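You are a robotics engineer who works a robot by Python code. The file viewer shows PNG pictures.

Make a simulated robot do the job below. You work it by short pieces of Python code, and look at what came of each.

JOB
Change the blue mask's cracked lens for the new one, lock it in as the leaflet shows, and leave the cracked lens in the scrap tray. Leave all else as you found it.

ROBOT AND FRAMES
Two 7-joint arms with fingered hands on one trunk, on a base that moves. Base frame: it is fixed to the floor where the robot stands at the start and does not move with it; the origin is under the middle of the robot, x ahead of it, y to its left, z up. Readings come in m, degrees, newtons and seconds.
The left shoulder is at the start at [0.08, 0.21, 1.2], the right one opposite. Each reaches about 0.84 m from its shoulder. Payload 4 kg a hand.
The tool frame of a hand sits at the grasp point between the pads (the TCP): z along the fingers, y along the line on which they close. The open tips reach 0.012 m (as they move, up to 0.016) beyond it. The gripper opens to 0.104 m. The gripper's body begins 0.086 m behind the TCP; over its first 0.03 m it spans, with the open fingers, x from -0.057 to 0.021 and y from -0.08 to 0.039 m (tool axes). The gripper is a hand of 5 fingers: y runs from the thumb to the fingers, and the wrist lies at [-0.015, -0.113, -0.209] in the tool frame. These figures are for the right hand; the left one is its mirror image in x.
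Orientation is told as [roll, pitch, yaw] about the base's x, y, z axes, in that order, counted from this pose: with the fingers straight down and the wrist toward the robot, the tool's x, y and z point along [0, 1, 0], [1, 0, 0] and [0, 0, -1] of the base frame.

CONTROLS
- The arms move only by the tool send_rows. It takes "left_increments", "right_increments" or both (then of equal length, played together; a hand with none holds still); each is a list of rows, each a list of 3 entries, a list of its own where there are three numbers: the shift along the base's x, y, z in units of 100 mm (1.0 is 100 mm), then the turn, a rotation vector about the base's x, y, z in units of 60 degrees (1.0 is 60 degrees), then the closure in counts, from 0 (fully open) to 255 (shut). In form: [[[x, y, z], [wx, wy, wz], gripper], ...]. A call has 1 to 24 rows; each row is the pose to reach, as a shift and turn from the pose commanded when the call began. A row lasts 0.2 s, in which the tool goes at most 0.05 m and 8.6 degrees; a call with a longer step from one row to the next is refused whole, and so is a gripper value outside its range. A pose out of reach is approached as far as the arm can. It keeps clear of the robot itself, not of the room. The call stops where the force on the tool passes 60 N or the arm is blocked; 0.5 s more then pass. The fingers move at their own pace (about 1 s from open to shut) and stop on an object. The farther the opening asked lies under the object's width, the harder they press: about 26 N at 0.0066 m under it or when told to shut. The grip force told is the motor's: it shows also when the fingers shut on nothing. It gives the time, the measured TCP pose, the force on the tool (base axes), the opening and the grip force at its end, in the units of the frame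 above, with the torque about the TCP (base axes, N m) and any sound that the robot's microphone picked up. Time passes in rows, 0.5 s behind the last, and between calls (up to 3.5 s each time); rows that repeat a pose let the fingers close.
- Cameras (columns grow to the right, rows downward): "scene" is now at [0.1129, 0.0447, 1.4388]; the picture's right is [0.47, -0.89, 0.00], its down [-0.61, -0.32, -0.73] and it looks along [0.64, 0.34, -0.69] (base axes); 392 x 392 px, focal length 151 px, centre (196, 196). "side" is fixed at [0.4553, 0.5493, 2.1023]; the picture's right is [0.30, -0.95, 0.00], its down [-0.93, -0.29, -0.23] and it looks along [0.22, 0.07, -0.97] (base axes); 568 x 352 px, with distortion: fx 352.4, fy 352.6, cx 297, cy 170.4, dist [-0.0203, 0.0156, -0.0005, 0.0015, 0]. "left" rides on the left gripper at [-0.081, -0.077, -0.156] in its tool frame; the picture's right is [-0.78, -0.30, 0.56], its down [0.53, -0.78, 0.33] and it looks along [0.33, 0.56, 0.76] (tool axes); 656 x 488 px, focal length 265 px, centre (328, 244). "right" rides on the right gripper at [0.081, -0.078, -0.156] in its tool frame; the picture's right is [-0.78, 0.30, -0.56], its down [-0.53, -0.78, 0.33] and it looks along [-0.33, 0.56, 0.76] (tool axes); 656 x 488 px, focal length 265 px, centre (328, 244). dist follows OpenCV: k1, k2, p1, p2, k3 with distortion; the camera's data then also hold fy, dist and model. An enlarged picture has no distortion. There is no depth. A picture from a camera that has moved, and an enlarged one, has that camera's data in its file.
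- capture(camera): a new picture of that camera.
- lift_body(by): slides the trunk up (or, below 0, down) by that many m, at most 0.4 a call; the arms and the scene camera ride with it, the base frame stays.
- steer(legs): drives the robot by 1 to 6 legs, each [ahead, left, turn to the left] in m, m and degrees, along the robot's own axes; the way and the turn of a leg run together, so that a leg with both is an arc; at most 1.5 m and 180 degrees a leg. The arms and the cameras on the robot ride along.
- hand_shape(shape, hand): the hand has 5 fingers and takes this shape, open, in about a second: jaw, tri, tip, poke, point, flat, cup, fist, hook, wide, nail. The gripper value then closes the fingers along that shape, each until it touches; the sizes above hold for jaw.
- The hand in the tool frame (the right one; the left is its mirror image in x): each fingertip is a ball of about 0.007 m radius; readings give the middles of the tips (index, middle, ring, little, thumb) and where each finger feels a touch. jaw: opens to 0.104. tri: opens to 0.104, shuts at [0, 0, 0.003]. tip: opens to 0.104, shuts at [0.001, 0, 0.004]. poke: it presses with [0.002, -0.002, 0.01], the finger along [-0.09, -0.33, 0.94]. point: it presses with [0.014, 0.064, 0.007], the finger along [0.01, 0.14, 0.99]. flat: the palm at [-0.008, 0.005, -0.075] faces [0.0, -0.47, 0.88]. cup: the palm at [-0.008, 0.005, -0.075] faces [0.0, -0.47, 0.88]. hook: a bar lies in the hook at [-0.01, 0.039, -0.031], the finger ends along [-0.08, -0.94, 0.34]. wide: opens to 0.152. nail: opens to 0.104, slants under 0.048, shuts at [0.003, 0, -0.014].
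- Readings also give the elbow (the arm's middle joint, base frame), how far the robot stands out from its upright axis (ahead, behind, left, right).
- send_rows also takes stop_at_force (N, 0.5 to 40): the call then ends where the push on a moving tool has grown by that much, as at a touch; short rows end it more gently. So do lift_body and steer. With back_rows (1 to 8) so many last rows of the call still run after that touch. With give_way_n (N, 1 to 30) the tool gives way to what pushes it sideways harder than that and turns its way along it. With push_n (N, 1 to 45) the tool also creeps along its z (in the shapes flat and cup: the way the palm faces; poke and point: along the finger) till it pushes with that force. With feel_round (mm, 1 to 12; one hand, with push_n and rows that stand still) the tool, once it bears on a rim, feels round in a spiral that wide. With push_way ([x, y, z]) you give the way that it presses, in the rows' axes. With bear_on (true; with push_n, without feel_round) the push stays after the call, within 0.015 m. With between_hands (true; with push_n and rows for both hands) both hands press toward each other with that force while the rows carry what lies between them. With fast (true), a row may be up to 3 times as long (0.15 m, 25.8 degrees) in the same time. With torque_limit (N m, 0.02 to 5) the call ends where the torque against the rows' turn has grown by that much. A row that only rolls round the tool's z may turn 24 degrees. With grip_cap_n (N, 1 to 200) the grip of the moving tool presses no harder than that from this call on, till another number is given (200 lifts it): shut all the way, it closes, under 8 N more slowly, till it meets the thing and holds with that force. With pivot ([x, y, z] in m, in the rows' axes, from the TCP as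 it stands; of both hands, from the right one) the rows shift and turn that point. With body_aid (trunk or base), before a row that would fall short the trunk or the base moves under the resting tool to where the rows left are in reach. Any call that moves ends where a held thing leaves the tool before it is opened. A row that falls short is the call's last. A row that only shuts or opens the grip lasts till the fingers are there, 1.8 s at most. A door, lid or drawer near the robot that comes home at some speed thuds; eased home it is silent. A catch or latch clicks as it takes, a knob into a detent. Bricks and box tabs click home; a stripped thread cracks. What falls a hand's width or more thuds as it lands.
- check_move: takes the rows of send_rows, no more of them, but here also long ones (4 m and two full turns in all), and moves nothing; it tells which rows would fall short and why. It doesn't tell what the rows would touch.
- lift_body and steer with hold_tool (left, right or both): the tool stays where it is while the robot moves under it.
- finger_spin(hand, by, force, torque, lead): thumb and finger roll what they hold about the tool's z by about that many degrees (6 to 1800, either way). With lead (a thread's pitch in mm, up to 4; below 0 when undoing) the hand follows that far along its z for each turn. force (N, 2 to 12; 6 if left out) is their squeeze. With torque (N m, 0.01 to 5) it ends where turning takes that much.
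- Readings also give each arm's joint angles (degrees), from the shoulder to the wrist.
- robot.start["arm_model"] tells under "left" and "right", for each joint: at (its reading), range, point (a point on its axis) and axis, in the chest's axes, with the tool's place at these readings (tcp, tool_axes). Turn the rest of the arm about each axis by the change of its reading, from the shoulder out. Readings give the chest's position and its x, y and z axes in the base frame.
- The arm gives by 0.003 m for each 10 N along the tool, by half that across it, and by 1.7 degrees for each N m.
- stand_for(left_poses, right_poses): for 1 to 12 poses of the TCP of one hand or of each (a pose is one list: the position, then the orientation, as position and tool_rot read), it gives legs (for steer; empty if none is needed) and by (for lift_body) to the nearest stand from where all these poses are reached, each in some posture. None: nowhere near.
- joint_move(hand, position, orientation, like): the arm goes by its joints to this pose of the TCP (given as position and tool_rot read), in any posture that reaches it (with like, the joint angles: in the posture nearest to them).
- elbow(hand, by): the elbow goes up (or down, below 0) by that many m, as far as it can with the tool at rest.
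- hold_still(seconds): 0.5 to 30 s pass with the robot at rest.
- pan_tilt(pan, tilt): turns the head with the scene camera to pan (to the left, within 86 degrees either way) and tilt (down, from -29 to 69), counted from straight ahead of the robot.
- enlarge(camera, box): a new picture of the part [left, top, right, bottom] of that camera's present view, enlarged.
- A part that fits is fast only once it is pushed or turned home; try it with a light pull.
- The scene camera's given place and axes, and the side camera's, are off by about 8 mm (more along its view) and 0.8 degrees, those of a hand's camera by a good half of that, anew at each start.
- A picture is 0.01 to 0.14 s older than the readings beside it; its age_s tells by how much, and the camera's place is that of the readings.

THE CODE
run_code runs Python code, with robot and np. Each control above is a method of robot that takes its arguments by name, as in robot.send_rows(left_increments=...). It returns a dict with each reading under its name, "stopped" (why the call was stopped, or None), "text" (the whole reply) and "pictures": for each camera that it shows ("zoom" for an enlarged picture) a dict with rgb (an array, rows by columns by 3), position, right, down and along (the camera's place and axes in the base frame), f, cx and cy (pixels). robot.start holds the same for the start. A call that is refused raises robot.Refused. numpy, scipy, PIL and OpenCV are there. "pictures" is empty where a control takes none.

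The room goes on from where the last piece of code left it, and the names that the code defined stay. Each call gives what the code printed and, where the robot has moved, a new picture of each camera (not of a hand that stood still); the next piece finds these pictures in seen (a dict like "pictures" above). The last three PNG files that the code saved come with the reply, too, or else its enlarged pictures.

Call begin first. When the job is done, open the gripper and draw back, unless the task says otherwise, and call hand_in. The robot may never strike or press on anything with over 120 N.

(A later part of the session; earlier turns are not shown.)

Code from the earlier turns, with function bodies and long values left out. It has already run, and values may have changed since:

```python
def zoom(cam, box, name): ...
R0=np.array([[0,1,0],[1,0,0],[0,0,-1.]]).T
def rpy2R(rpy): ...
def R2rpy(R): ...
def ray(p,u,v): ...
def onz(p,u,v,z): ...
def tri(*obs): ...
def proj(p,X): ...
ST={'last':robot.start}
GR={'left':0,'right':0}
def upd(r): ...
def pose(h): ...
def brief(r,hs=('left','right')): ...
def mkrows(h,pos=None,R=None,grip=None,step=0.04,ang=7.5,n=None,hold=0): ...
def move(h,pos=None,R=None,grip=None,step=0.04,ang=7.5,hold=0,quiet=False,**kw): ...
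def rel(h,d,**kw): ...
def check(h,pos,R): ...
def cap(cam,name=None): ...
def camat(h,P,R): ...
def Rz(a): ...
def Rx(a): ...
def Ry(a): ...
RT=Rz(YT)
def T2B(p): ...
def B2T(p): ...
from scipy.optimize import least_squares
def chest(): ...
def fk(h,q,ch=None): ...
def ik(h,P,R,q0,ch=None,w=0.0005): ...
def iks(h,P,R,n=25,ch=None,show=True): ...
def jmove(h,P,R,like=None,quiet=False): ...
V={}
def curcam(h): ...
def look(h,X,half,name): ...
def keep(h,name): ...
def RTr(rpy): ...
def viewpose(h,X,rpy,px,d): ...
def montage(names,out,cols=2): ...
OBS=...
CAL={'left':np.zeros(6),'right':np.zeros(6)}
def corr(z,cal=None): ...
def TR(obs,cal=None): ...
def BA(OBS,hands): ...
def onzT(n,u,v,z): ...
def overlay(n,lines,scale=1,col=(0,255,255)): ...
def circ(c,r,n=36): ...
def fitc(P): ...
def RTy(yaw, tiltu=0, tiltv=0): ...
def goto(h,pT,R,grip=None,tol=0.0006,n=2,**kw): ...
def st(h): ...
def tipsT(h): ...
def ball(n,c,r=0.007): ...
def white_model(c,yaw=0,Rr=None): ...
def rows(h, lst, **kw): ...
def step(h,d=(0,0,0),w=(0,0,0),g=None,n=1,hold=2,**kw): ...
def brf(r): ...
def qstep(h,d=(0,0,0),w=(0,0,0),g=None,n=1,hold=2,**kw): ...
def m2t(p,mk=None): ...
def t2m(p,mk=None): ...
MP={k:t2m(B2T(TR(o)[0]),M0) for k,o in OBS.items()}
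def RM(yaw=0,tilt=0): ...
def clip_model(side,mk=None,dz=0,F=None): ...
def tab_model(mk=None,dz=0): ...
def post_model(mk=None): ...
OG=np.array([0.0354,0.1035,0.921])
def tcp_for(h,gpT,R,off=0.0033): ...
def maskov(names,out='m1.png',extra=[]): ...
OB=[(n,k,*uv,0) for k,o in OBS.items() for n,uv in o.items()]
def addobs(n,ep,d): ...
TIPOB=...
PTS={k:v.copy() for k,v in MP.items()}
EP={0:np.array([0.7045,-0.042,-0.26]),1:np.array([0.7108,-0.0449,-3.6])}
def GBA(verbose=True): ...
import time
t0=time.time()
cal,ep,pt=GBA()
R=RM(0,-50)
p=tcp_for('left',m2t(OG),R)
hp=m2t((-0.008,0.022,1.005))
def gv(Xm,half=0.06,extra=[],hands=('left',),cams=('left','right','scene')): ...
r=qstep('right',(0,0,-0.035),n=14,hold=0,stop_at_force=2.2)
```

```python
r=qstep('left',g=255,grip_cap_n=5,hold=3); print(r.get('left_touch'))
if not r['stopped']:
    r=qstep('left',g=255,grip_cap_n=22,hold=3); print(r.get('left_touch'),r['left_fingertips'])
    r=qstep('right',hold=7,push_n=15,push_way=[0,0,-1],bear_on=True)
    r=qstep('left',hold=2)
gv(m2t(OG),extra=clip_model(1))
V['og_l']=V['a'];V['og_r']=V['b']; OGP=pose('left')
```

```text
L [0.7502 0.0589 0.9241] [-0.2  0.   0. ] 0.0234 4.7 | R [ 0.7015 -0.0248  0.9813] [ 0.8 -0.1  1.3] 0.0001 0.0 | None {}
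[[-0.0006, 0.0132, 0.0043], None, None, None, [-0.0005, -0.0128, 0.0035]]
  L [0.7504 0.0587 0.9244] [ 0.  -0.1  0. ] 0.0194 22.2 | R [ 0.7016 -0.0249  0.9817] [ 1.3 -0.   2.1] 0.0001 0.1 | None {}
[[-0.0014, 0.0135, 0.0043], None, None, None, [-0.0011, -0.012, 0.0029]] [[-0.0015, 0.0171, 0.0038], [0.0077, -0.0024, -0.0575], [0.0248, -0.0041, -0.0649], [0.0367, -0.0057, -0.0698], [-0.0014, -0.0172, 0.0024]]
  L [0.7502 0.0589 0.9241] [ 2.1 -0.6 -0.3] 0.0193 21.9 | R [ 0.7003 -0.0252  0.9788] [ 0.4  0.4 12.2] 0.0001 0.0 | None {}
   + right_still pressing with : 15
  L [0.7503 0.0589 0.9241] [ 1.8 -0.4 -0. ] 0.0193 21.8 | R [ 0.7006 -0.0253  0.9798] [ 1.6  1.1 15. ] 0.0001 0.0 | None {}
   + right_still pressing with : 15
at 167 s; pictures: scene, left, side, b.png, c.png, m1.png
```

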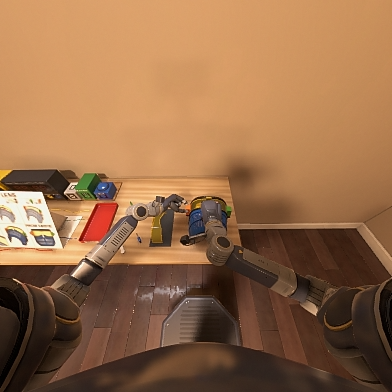

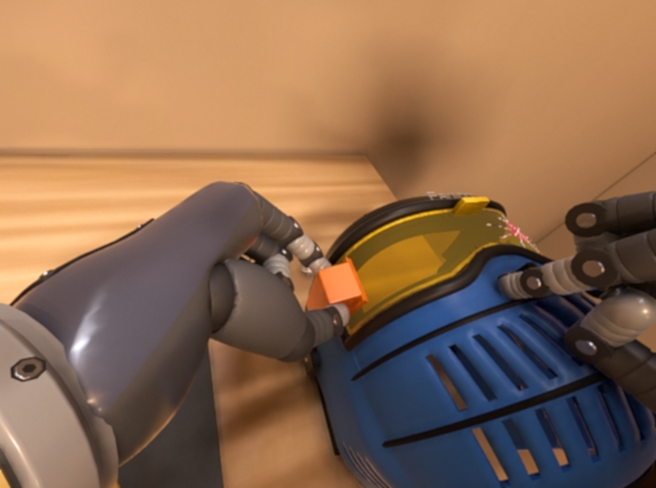

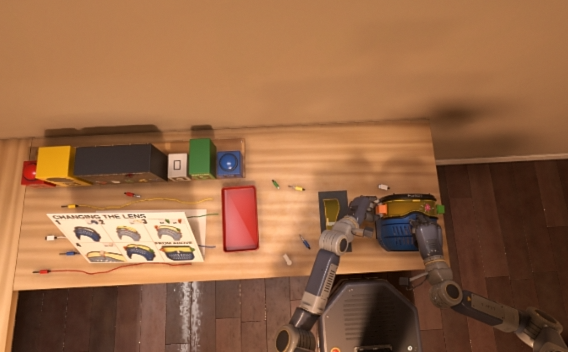

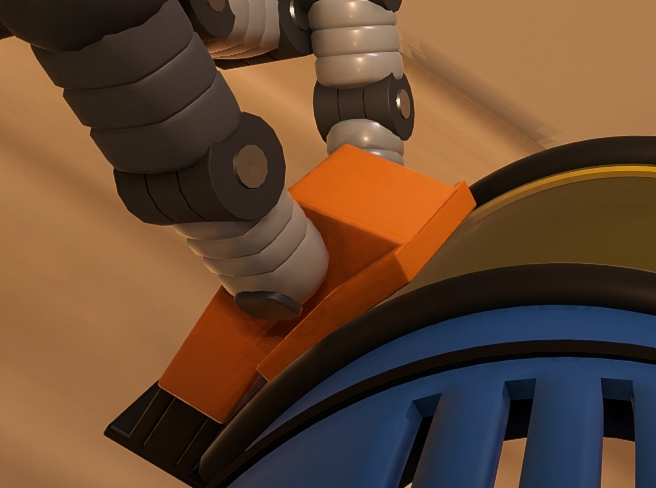

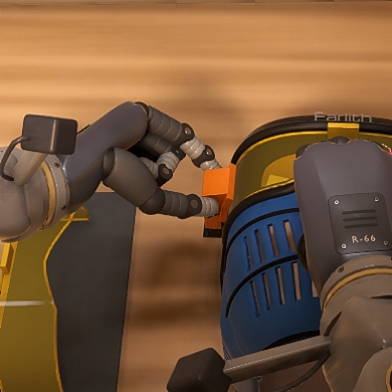

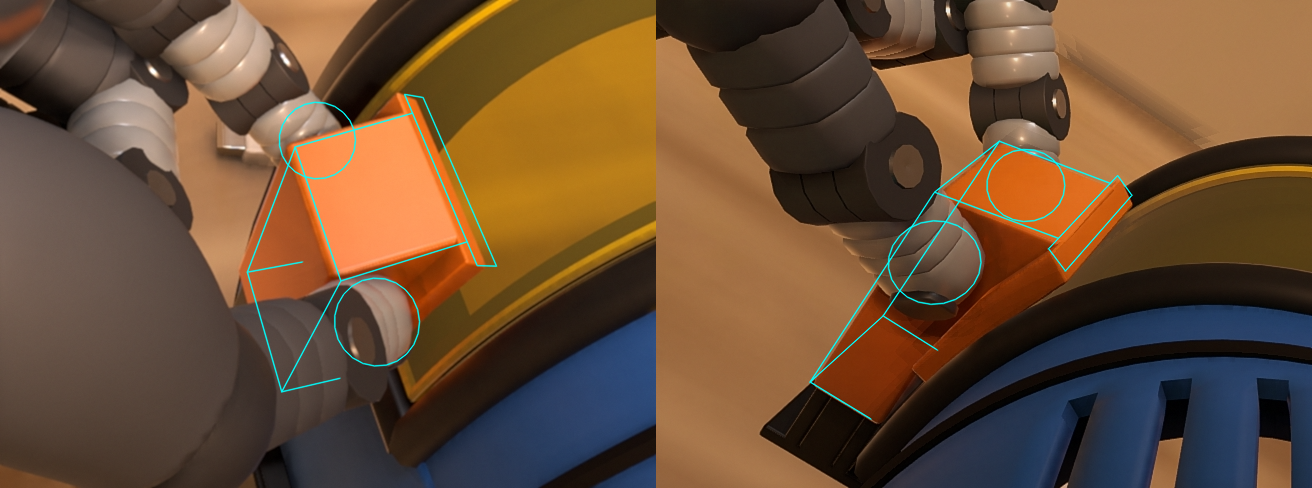

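```python
def pull(h,maxn=12,fmax=16,dz=0.001):
    tot=0
    for i in range(maxn):
        r=qstep(h,(0,0,dz),hold=2); tot+=dz
        if r['stopped'] or r[h+'_mean force'][2]<-fmax or 'heard' in r: break
    print('pulled',tot); return r
r=pull('left')
gv(m2t(OG),extra=clip_model(1))
```

```text
L [0.7499 0.059  0.9245] [ 1.2 -0.5 -0.2] 0.0194 21.9 | R [ 0.7007 -0.0253  0.9798] [ 2.2  0.8 15.4] 0.0001 0.2 | None {}
   + right_still pressing with : 15
  L [0.7501 0.0583 0.9225] [ 0.2 -0.1 -3.1] 0.0193 21.4 | R [ 0.7005 -0.0253  0.98  ] [ 1.9  0.7 15.9] 0.0001 0.0 | None {}
   + right_still pressing with : 15
  L [0.7491 0.0589 0.9257] [-0.8  0.1 -5.4] 0.0188 21.9 | R [ 0.7005 -0.0253  0.9806] [ 1.4  0.2 16.4] 0.0001 0.2 | None {}
   + right_still pressing with : 15
  L [0.7492 0.0581 0.9251] [ -0.3  -0.5 -11.6] 0.0189 22.4 | R [ 0.7    -0.0254  0.9805] [ 0.2 -0.8 13.8] 0.0001 0.0 | None {}
   + right_still pressing with : 15
  L [0.7506 0.0598 0.9304] [ 1.6 -0.4 -0.1] 0.0192 21.7 | R [ 0.6987 -0.0243  0.978 ] [-0.6 -0.3 13.7] 0.0001 0.0 | None {'heard': 'pop'}
   + right_still pressing with : 15
   + heard : pop
pulled 0.005
at 172 s; pictures: scene, left, side, b.png, c.png, m1.png
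```

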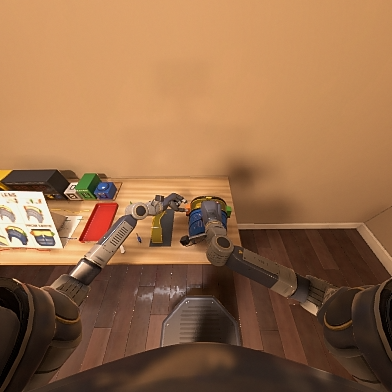

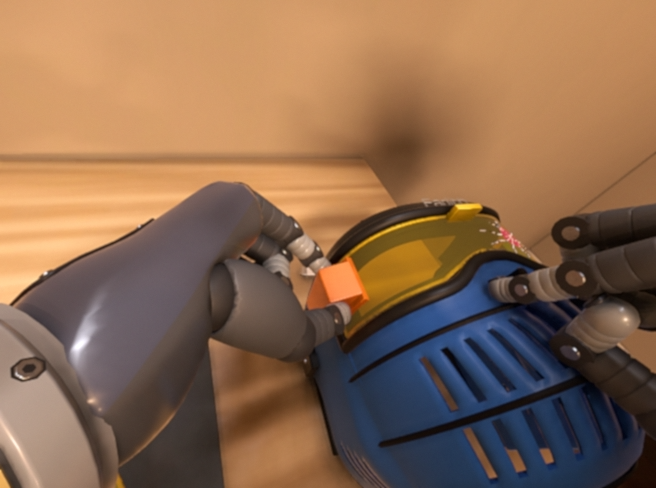

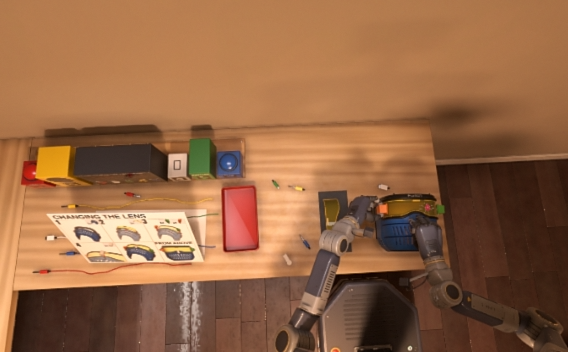

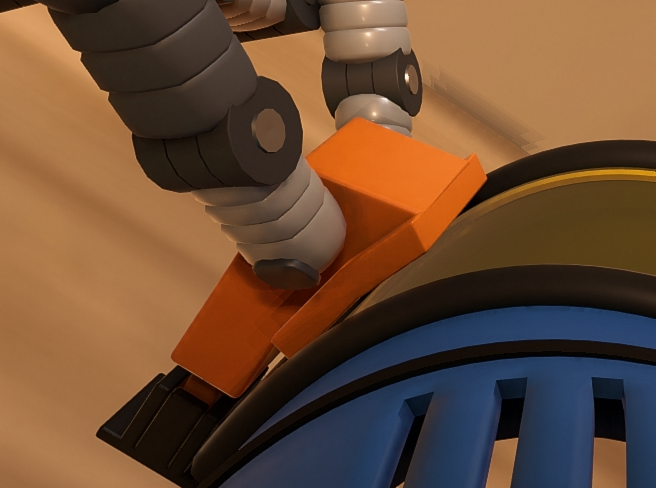

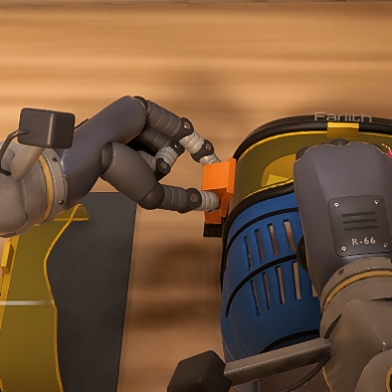

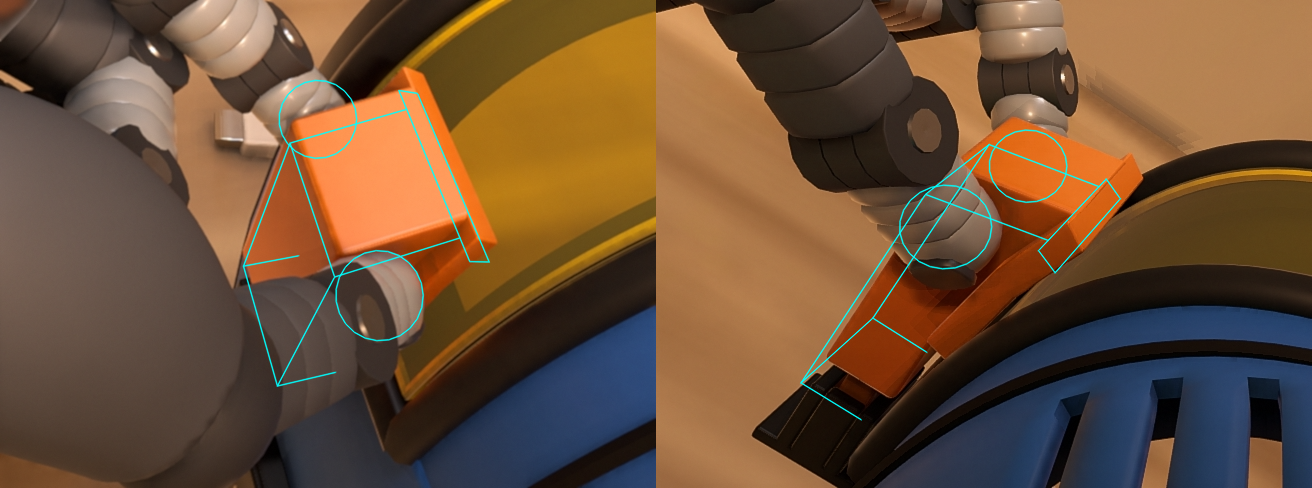

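```python
r=qstep('left',(0,0,0.008),n=4,hold=2)
r=qstep('left',(0,0,0.012),n=4,hold=2)
look('right',T2B(m2t((0.035,0.104,0.895))),0.05,'os_r'); look('left',T2B(m2t((0.035,0.104,0.905))),0.05,'os_l')
```

```text
L [0.7496 0.0577 0.9363] [ 0.2 -0.  -0.2] 0.0189 21.3 | R [ 0.7002 -0.0253  0.9789] [ 0.4  1.1 15.7] 0.0001 0.1 | None {}
   + right_still pressing with : 15
  L [0.7498 0.0589 0.9488] [-0.1 -0.2 -0.2] 0.0189 22.3 | R [ 0.6996 -0.0256  0.9785] [-0.5  0.3 14.2] 0.0001 0.1 | None {}
   + right_still pressing with : 15
at 176 s; pictures: scene, left, side, os_r.png, os_l.png
```

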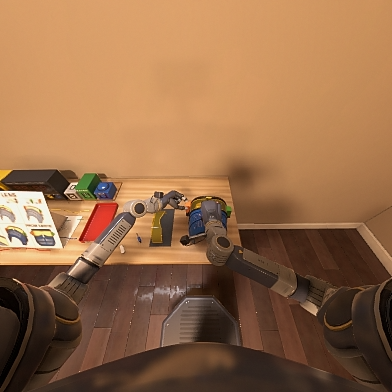

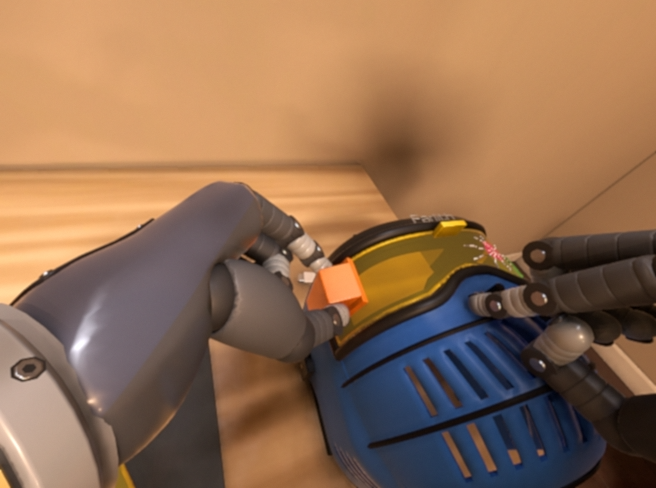

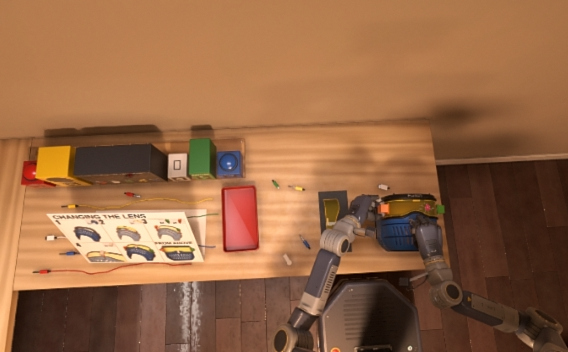

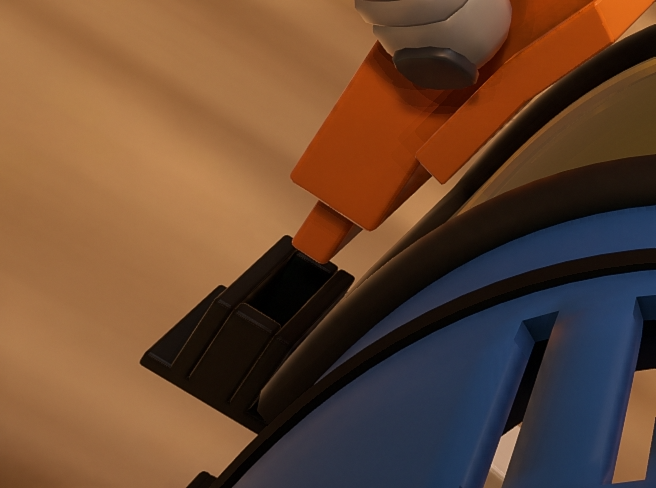

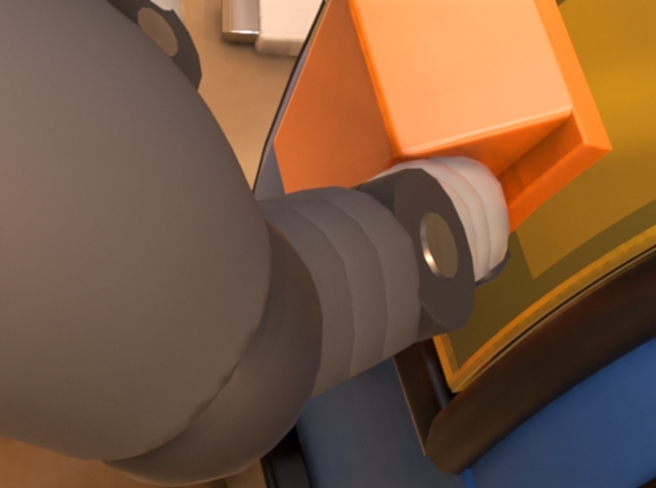

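```python
r=qstep('right',(-0.004,0,0.015),n=3,hold=0)
r=qstep('right',(-0.02,-0.06,0.035),n=3,hold=1)
look('right',T2B(m2t((0.035,0.104,0.895))),0.05,'os_r2')
r=qstep('left',(0,0.02,0.03),n=3,hold=1)
look('right',T2B(m2t((0.035,0.114,0.92))),0.07,'os_r3')
ROP=RT@Rz(-30)@Rx(27.3)@R0
r=goto('left',(0.75,0.22,1.02),RM(0,-30),n=0)
r=goto('left',(0.76,0.39,0.98),RT@Rz(-20)@Rx(5)@R0,n=0)
r=goto('left',(0.76,0.39,0.87),ROP,n=0)
```

```text
L [0.7503 0.0588 0.9486] [-0.8 -0.5  0.5] 0.0192 22.4 | R [ 0.6963 -0.024   0.9874] [ 0.5 -0.9  0.3] 0.0001 0.0 | None {}
  L [0.7512 0.0578 0.9482] [-0.8  0.2  0.4] 0.0192 22.2 | R [ 0.6788 -0.0854  1.022 ] [ 0.8  0.4 -0.4] 0.0001 0.1 | None {}
  L [0.7505 0.0786 0.9773] [-0.2  0.7  0.1] 0.0192 22.4 | R [ 0.6787 -0.0852  1.0217] [ 0.1 -1.2  0.3] 0.0001 0.1 | None {}
left T [0.751  0.2191 1.0224] rpyT [-30.1   0.1  -3.2] F [-0.  -0.6  0.4] Tq [ 0.01 -0.04  0.01] open 0.0193 gf 22.0 stop None q [68.7, 56.3, -78.2, 93.7, 72.4, -58.2, 22.0]
   + left_touch : [[-0.0022, 0.0139, 0.0036], None, None, None, [-0.0026, -0.0119, 0.0027]]
left T [0.7589 0.3901 0.9797] rpyT [  5.3   0.  -19.9] F [-0.7 -1.1  0.5] Tq [ 0.02 -0.01  0.01] open 0.0189 gf 21.8 stop None q [74.0, 65.2, -83.2, 82.9, 69.0, -55.9, -16.5]
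   + left_touch : [[-0.0026, 0.0138, 0.0045], None, None, None, [-0.002, -0.0132, 0.0033]]
left T [0.7593 0.3902 0.8683] rpyT [ 27.3   0.  -30.1] F [ 0.7  1.3 -0.1] Tq [-0.01 -0.02  0.01] open 0.0189 gf 22.2 stop None q [77.6, 50.7, -97.0, 81.6, 37.3, -35.8, -20.9]
   + left_touch : [[-0.0024, 0.0132, 0.0045], None, None, None, [-0.0027, -0.0132, 0.0032]]
at 184 s; pictures: scene, right, left, side, os_r2.png, os_r3.png
```

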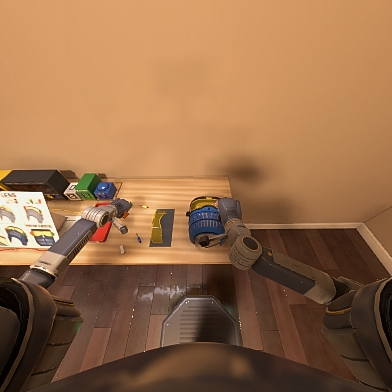

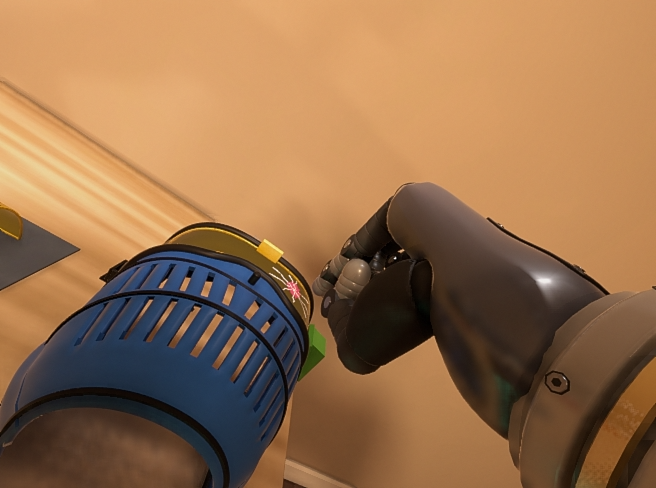

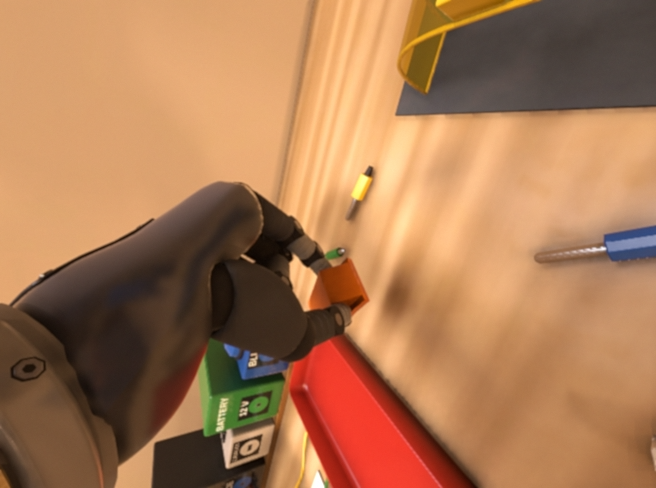

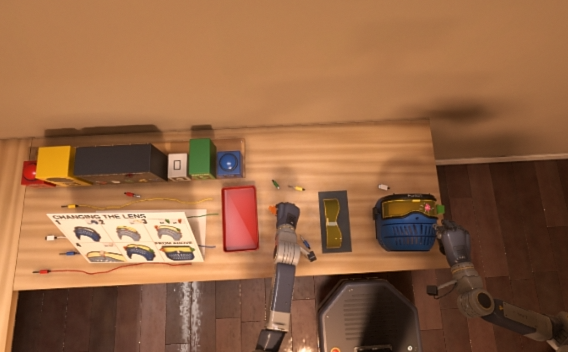

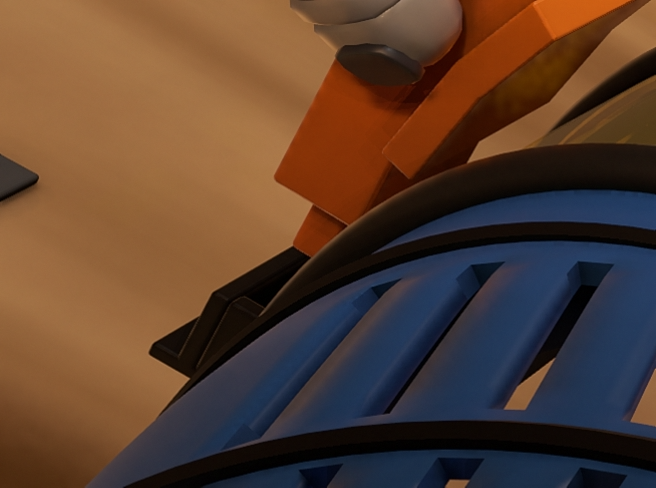

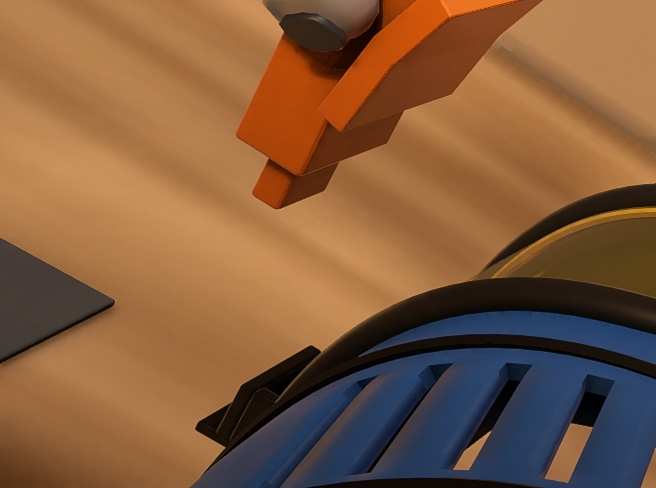

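```python
r=qstep('left',(0,0,-0.055),n=5,hold=1)
r=qstep('left',(0,0,-0.024),n=16,hold=0,stop_at_force=2)
r=qstep('left',hold=3)
for i in range(4):
    if r['left_mean force'][2]>1.0: break
    r=qstep('left',(0,0,-0.0006),hold=3)
OPARK=pose('left'); print(r['left_touch']); st('left')
look('left',OPARK[0],0.06,'opark0'); look('scene',OPARK[0],0.1,'c')
```

```text
L [0.7611 0.3917 0.814 ] [ 0.8  0.3 -0.2] 0.0189 22.0 | R [ 0.6788 -0.085   1.0227] [ 0.2 -0.3 -0.4] 0.0001 0.1 | None {}
  L [0.759  0.3907 0.8007] [0.5 0.1 0.3] 0.0189 22.3 | R [ 0.6789 -0.085   1.0226] [ 0.3 -0.1 -0.2] 0.0001 0.1 | stopped in row 12 (left hand): the force on the tool changed by as much as was asked; the commanded pose now lies on the row's line, as far along as the tool got {}
  L [0.7591 0.3909 0.8007] [-0.1 -0.3 -0.1] 0.0189 22.2 | R [ 0.6788 -0.085   1.0227] [-0.1  0.2 -0.1] 0.0001 0.1 | None {}
  L [0.7591 0.3909 0.8007] [-0.3 -0.1  0. ] 0.0189 21.9 | R [ 0.6788 -0.085   1.0227] [0.  0.3 0.1] 0.0001 0.0 | None {}
  L [0.7591 0.3911 0.8005] [-0.3 -0.5  1.4] 0.0194 22.1 | R [ 0.6787 -0.0852  1.0226] [-0.2  0.   0.3] 0.0001 0.0 | None {}
[[-0.0005, 0.0124, 0.0046], None, None, None, [-0.0017, -0.0129, 0.0028]]
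left T [0.7591 0.3911 0.8005] rpyT [ 27.3  -0.1 -30. ] F [-0.3 -0.5  1.4] Tq [-0.02  0.02  0.01] open 0.0194 gf 22.1 stop None q [74.7, 45.0, -98.6, 69.8, 35.5, -25.9, -23.8]
   + left_touch : [[-0.0005, 0.0124, 0.0046], None, None, None, [-0.0017, -0.0129, 0.0028]]
at 192 s; pictures: scene, left, side, opark0.png, c.png
```

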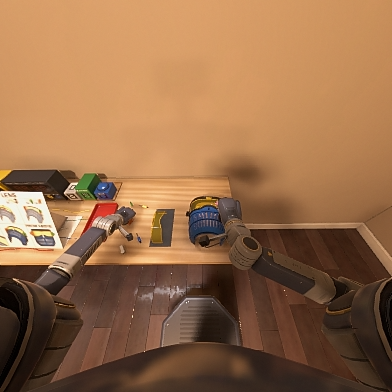

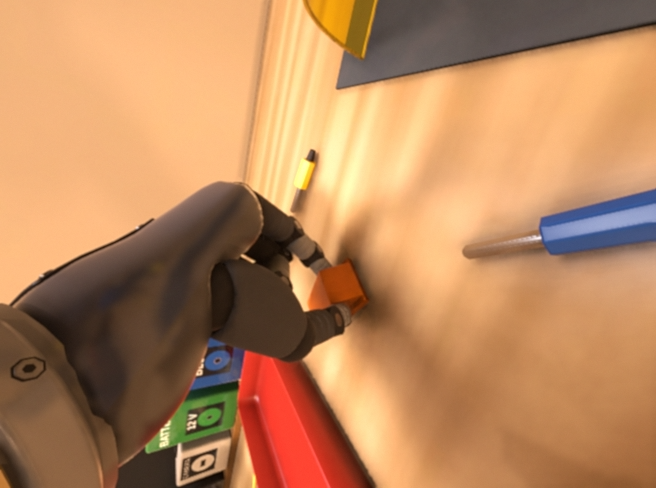

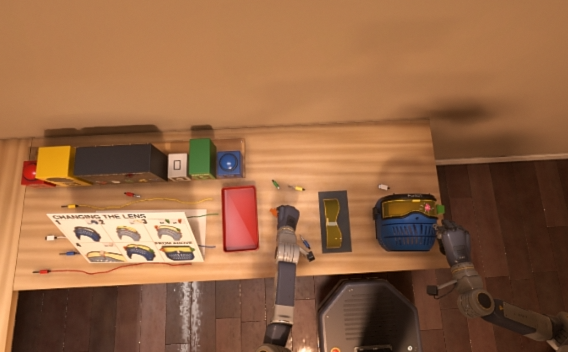

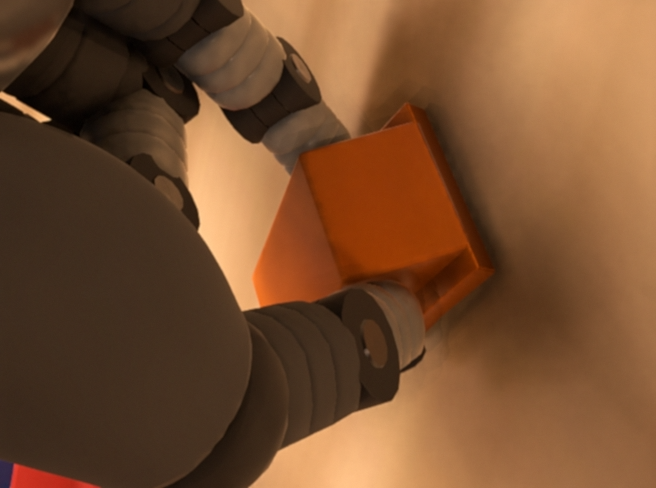

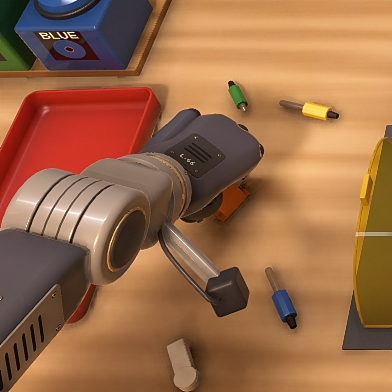

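```python
r=rows('left',[((0,0,0),(0,0,0),g) for g in (205,198,190,180,165,150,150)])
look('left',OPARK[0],0.06,'opark1')
r=qstep('left',-B2T(ROP[:,2])*0.06,n=5,hold=1)
look('left',OPARK[0],0.06,'opark2')
montage(['opark0','opark1'],'m1.png')
```

```text
left T [0.7588 0.3906 0.7991] rpyT [ 27.3  -0.1 -30. ] F [-0.  -0.3  0.7] Tq [0.04 0.03 0.01] open 0.0402 gf 0.0 stop None q [74.7, 45.0, -98.6, 69.7, 35.6, -25.8, -23.8]
  L [0.7452 0.3682 0.8532] [0.4 0.1 0. ] 0.0402 0.1 | R [ 0.6789 -0.085   1.0226] [-0.1 -0.2 -0.2] 0.0001 0.2 | None {}
at 196 s; pictures: scene, left, side, opark1.png, opark2.png, m1.png
```

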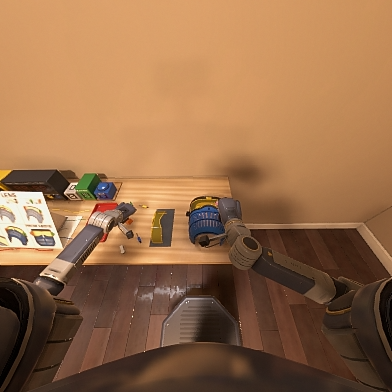

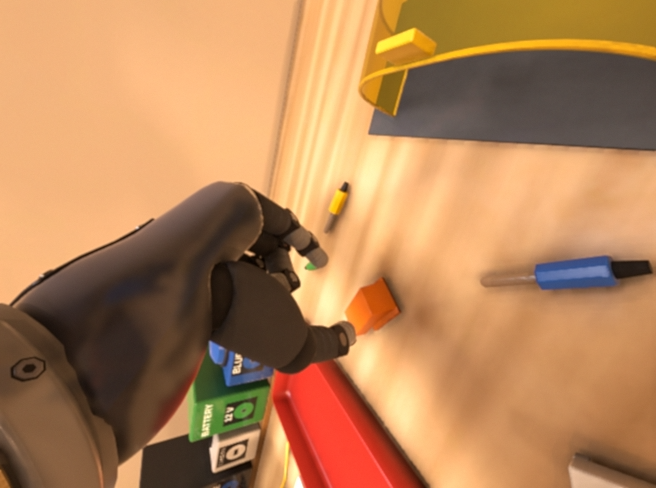

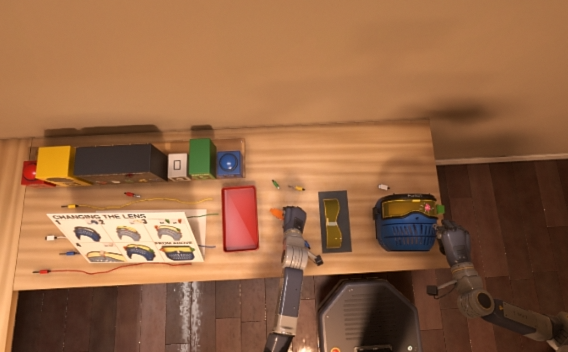

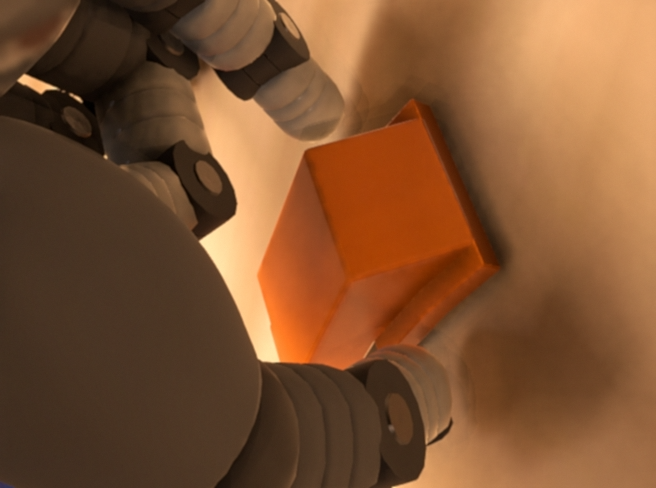

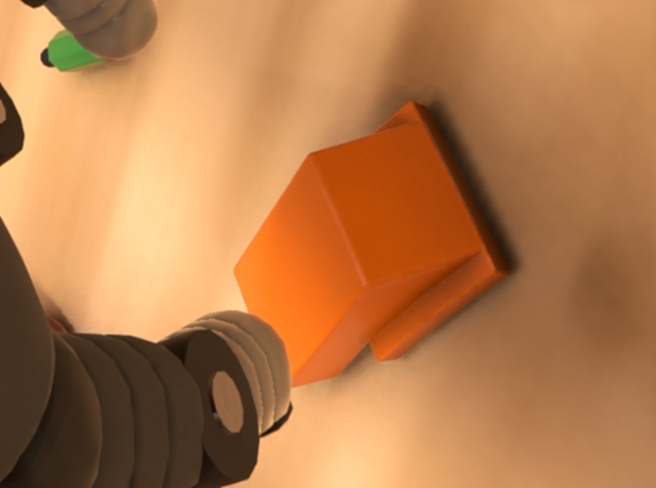

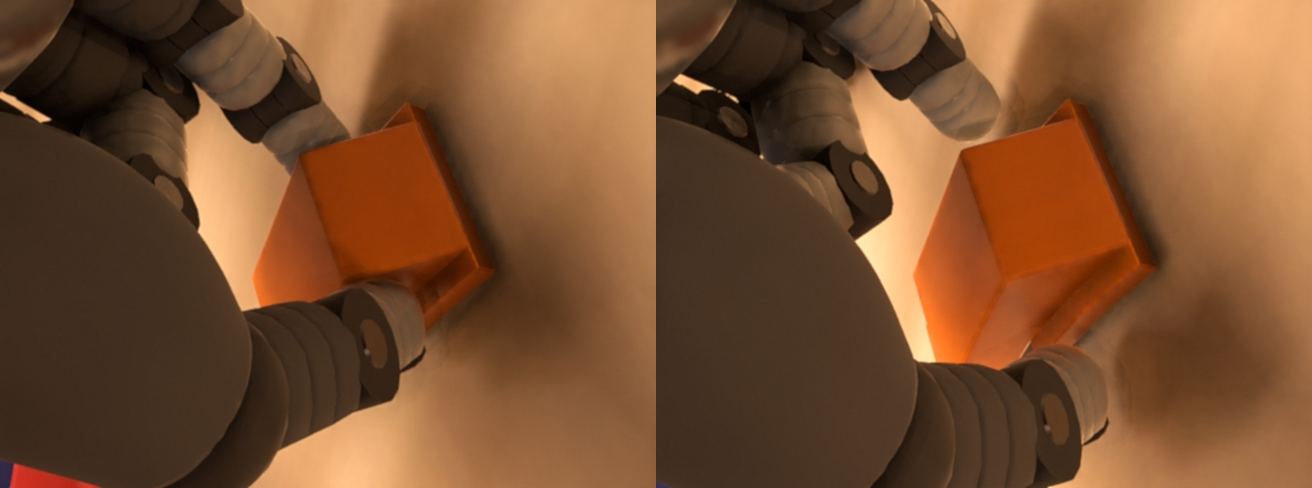

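```python
r=goto('left',(0.72,0.33,1.0),RTy(-20),n=0)
r=goto('right',(0.68,-0.22,1.05),RTr((0,-10,5)),n=0)
r=upd(robot.hand_shape(shape='tip',hand='right')); GR['right']=0
GG=OG*[1,-1,1]
RG=RM(0,50); pG=tcp_for('right',m2t(GG),RG); print(pG)
r=goto('right',pG-B2T(RG[:,2])*0.09,RG,n=0,grip=140)
r=goto('right',pG-B2T(RG[:,2])*0.04,RG,n=0)
r=goto('left',(0.74,0.16,1.0),RTy(-5),n=0)
look('left',T2B(m2t((0.035,0.104,0.895))),0.05,'sk1')
r=goto('left',(0.76,0.17,0.97),RTy(-50),n=0)
look('left',T2B(m2t((0.035,0.104,0.895))),0.05,'sk2')
look('right',T2B(m2t(GG)),0.06,'a'); 
montage(['sk1','sk2',overlay('a',clip_model(-1))],'m1.png')
```

```text
left T [0.7229 0.3291 0.9989] rpyT [ -0.2   0.1 -20.1] F [-0.  -0.9  0.3] Tq [0.01 0.02 0.01] open 0.0402 gf 0.1 stop None q [76.4, 59.5, -79.6, 95.5, 64.8, -65.1, -7.7]
right T [ 0.6775 -0.2195  1.0497] rpyT [ 0.1 -9.8  4.9] F [-0.2 -0.3  0.1] Tq [-0.01 -0.03  0.01] open 0.0001 gf 0.0 stop None q [75.2, 66.0, -93.4, 125.2, 35.0, -67.1, 47.5]
[ 0.7387 -0.1526  0.9231]
right T [ 0.7368 -0.2233  0.9806] rpyT [50.1 -0.4 -3.1] F [-0.4  0.3  0.2] Tq [-0.01 -0.02  0.  ] open 0.0461 gf 0.0 stop None q [80.9, 48.9, -89.3, 87.4, 94.2, -44.6, 7.3]
right T [ 0.737  -0.1818  0.9492] rpyT [50.   0.3 -3.2] F [-0.  -0.1 -0.7] Tq [ 0.01 -0.01  0.  ] open 0.046 gf 0.2 stop None q [78.1, 45.3, -93.6, 86.9, 88.8, -38.6, 10.2]
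left T [0.7364 0.159  0.9998] rpyT [ 0.  -0.1 -4.9] F [ 0.8 -0.4  0. ] Tq [0. 0. 0.] open 0.0407 gf 0.0 stop None q [49.2, 55.6, -81.4, 104.9, 32.4, -77.8, 42.9]
left T [0.7603 0.1717 0.9701] rpyT [  0.3  -0.2 -49.9] F [-0.7 -0.6 -0.6] Tq [ 0.03  0.01 -0.01] open 0.0407 gf 0.1 stop None q [51.9, 60.6, -81.3, 84.5, 73.9, -60.3, -24.4]
at 207 s; pictures: scene, right, left, side, sk2.png, a.png, m1.png
```

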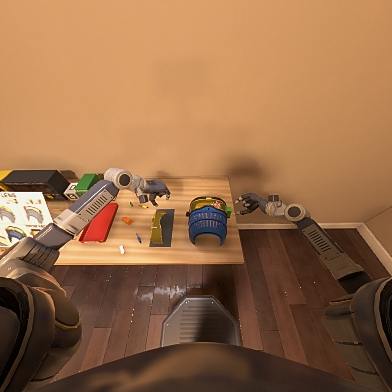

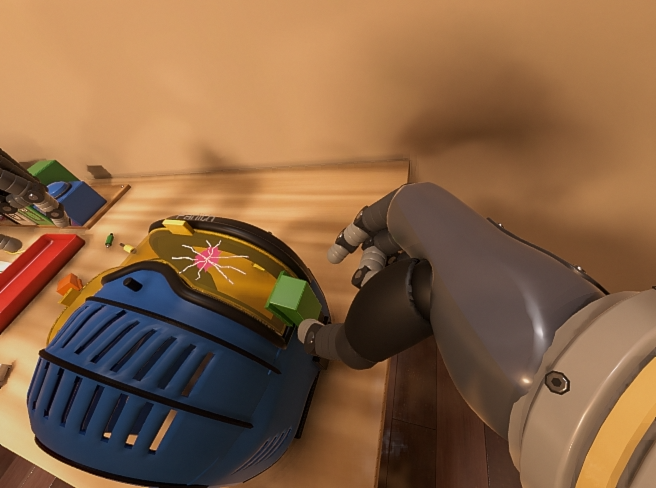

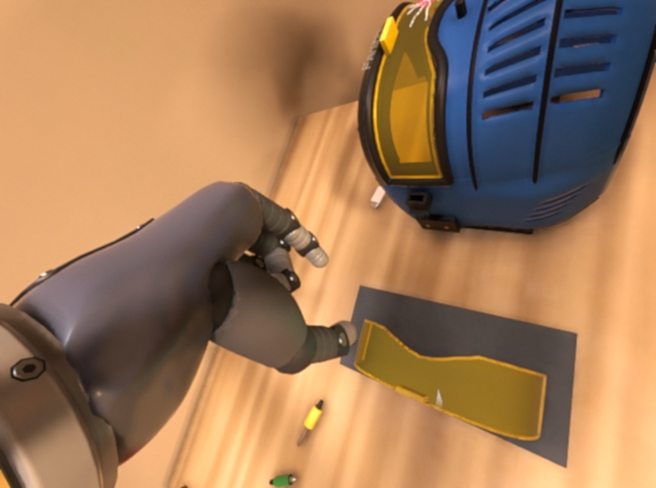

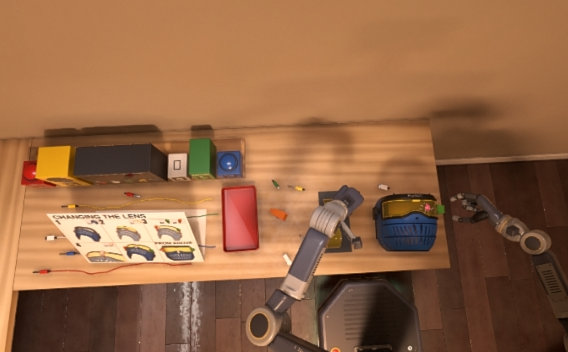

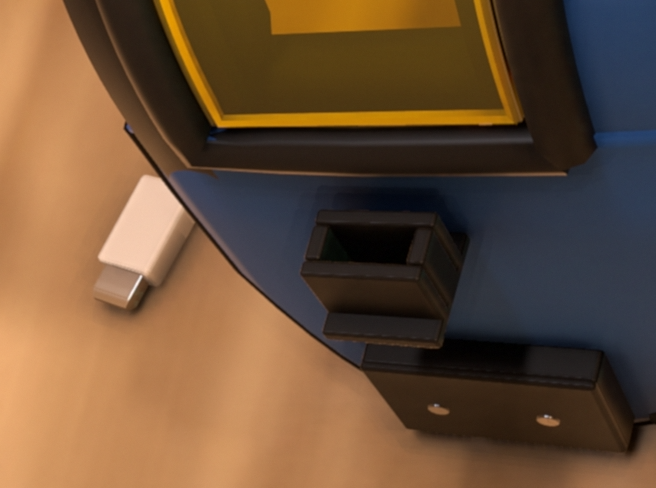

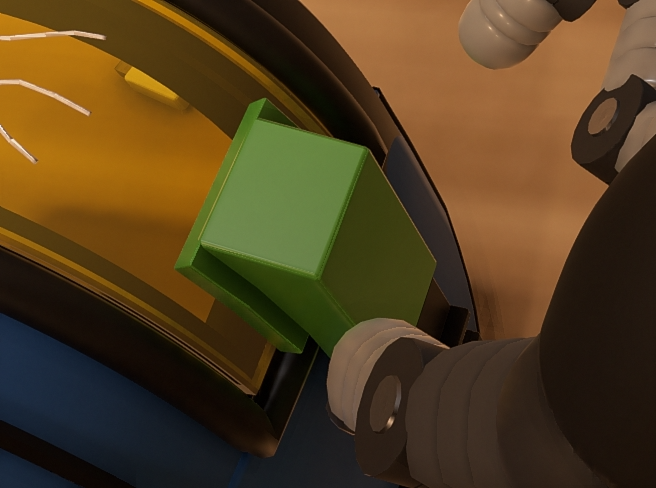

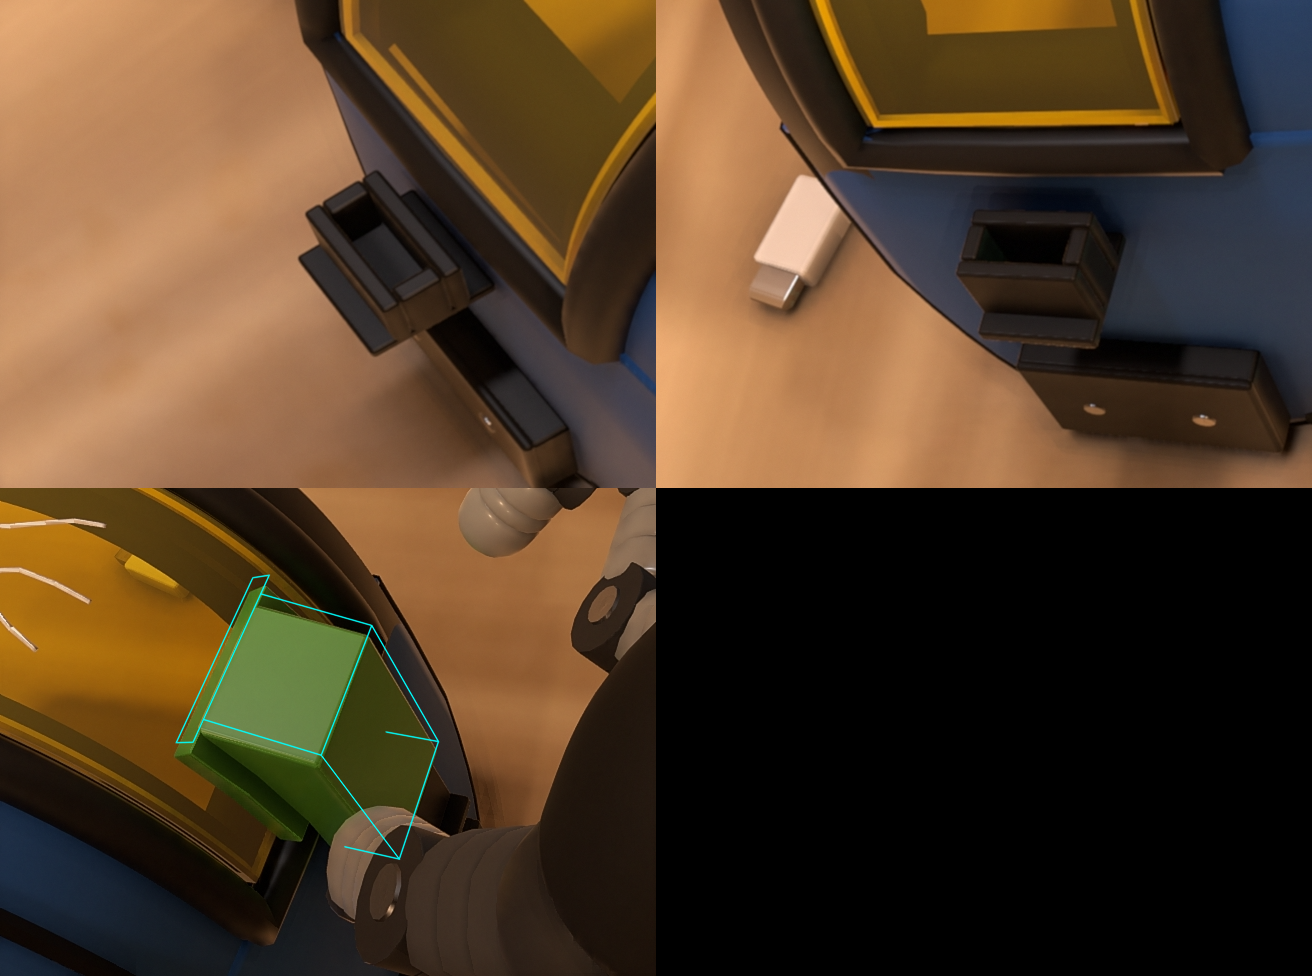

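```python
SK={'of':{'sk1':(305,213),'sk2':(302,268)},'on':{'sk1':(385,315),'sk2':(420,272)},'if':{'sk1':(378,170),'sk2':(318,211)},'in':{'sk1':(460,265),'sk2':(435,212)},
'hof':{'sk1':(328,211),'sk2':(320,261)},'hon':{'sk1':(397,287),'sk2':(406,263)},'hif':{'sk1':(364,192),'sk2':(329,226)},'hin':{'sk1':(431,268),'sk2':(416,228)}}
for k,o in SK.items():
    X,e=TR(o); print(k,t2m(B2T(X)),e,[t2m(onzT(n,*uv,0.8835)) for n,uv in o.items()])
r=goto('left',(0.68,0.12,1.05),RTr((0,-25,-10)),n=0)
r=upd(robot.hand_shape(shape='poke',hand='left')); GR['left']=0
hp=m2t((-0.008,-0.022,1.005))
r=goto('left',hp+[-0.015,0.03,0.03],RTr((0,-35,-8)),n=0)
r=goto('left',hp,RTr((0,-35,-8)),n=0,step=0.01,stop_at_force=3)
r=qstep('right',B2T(RG[:,2])*0.025+np.array([-0.0012,0,0]),n=5,hold=2,stop_at_force=3)
gv(m2t(GG),extra=clip_model(-1),hands=('right',))
```

```text
of [0.0437 0.1098 0.8881] [0.0003, 0.0003] [array([0.0453, 0.1094, 0.8835]), array([0.0464, 0.1076, 0.8835])]
on [0.0232 0.1101 0.8891] [0.0005, 0.0005] [array([0.0246, 0.1097, 0.8835]), array([0.026 , 0.1075, 0.8835])]
if [0.0453 0.0973 0.8845] [0.0006, 0.0006] [array([0.0451, 0.0971, 0.8835]), array([0.0464, 0.0968, 0.8835])]
in [0.0254 0.0972 0.8846] [0.0004, 0.0004] [array([0.0254, 0.097 , 0.8835]), array([0.0263, 0.0966, 0.8835])]
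hof [0.0431 0.1067 0.8845] [0.0001, 0.0001] [array([0.0436, 0.1066, 0.8835]), array([0.0435, 0.1062, 0.8835])]
hon [0.0281 0.1059 0.8834] [0.0007, 0.0007] [array([0.0274, 0.1058, 0.8835]), array([0.0287, 0.106 , 0.8835])]
hif [0.0422 0.101  0.8863] [0.0001, 0.0001] [array([0.0432, 0.1007, 0.8835]), array([0.0437, 0.0996, 0.8835])]
hin [0.0271 0.1007 0.8857] [0.0006, 0.0006] [array([0.0273, 0.1004, 0.8835]), array([0.0287, 0.0996, 0.8835])]
left T [0.682  0.1199 1.05  ] rpyT [ -0.5 -24.8 -10.2] F [-0.2  0.1 -0.7] Tq [-0.02  0.01 -0.02] open 0.0407 gf 0.1 stop None q [73.7, 28.5, -99.6, 128.6, 0.1, -65.6, 32.6]
left T [ 0.6849 -0.0355  1.0361] rpyT [  0.4 -34.7  -8.1] F [0.4 0.2 0.2] Tq [0.   0.01 0.02] open 0.0 gf 0.0 stop None q [19.3, 17.8, -79.0, 110.9, -40.6, -71.0, 56.3]
left T [ 0.6999 -0.0681  1.0038] rpyT [ -0.  -35.4  -7.9] F [ 0.3  0.3 -1.2] Tq [-0.03 -0.02  0.  ] open 0.0 gf 0.0 stop None q [9.9, 21.5, -75.3, 100.5, -42.6, -69.6, 65.8]
  L [ 0.6999 -0.0681  1.0037] [ 0.1  0.1 -0.1] 0.0 0.1 | R [ 0.7357 -0.1621  0.9336] [-0.1 -0.4 -0.1] 0.046 0.2 | None {}
at 217 s; pictures: scene, right, left, side, b.png, c.png, m1.png
```

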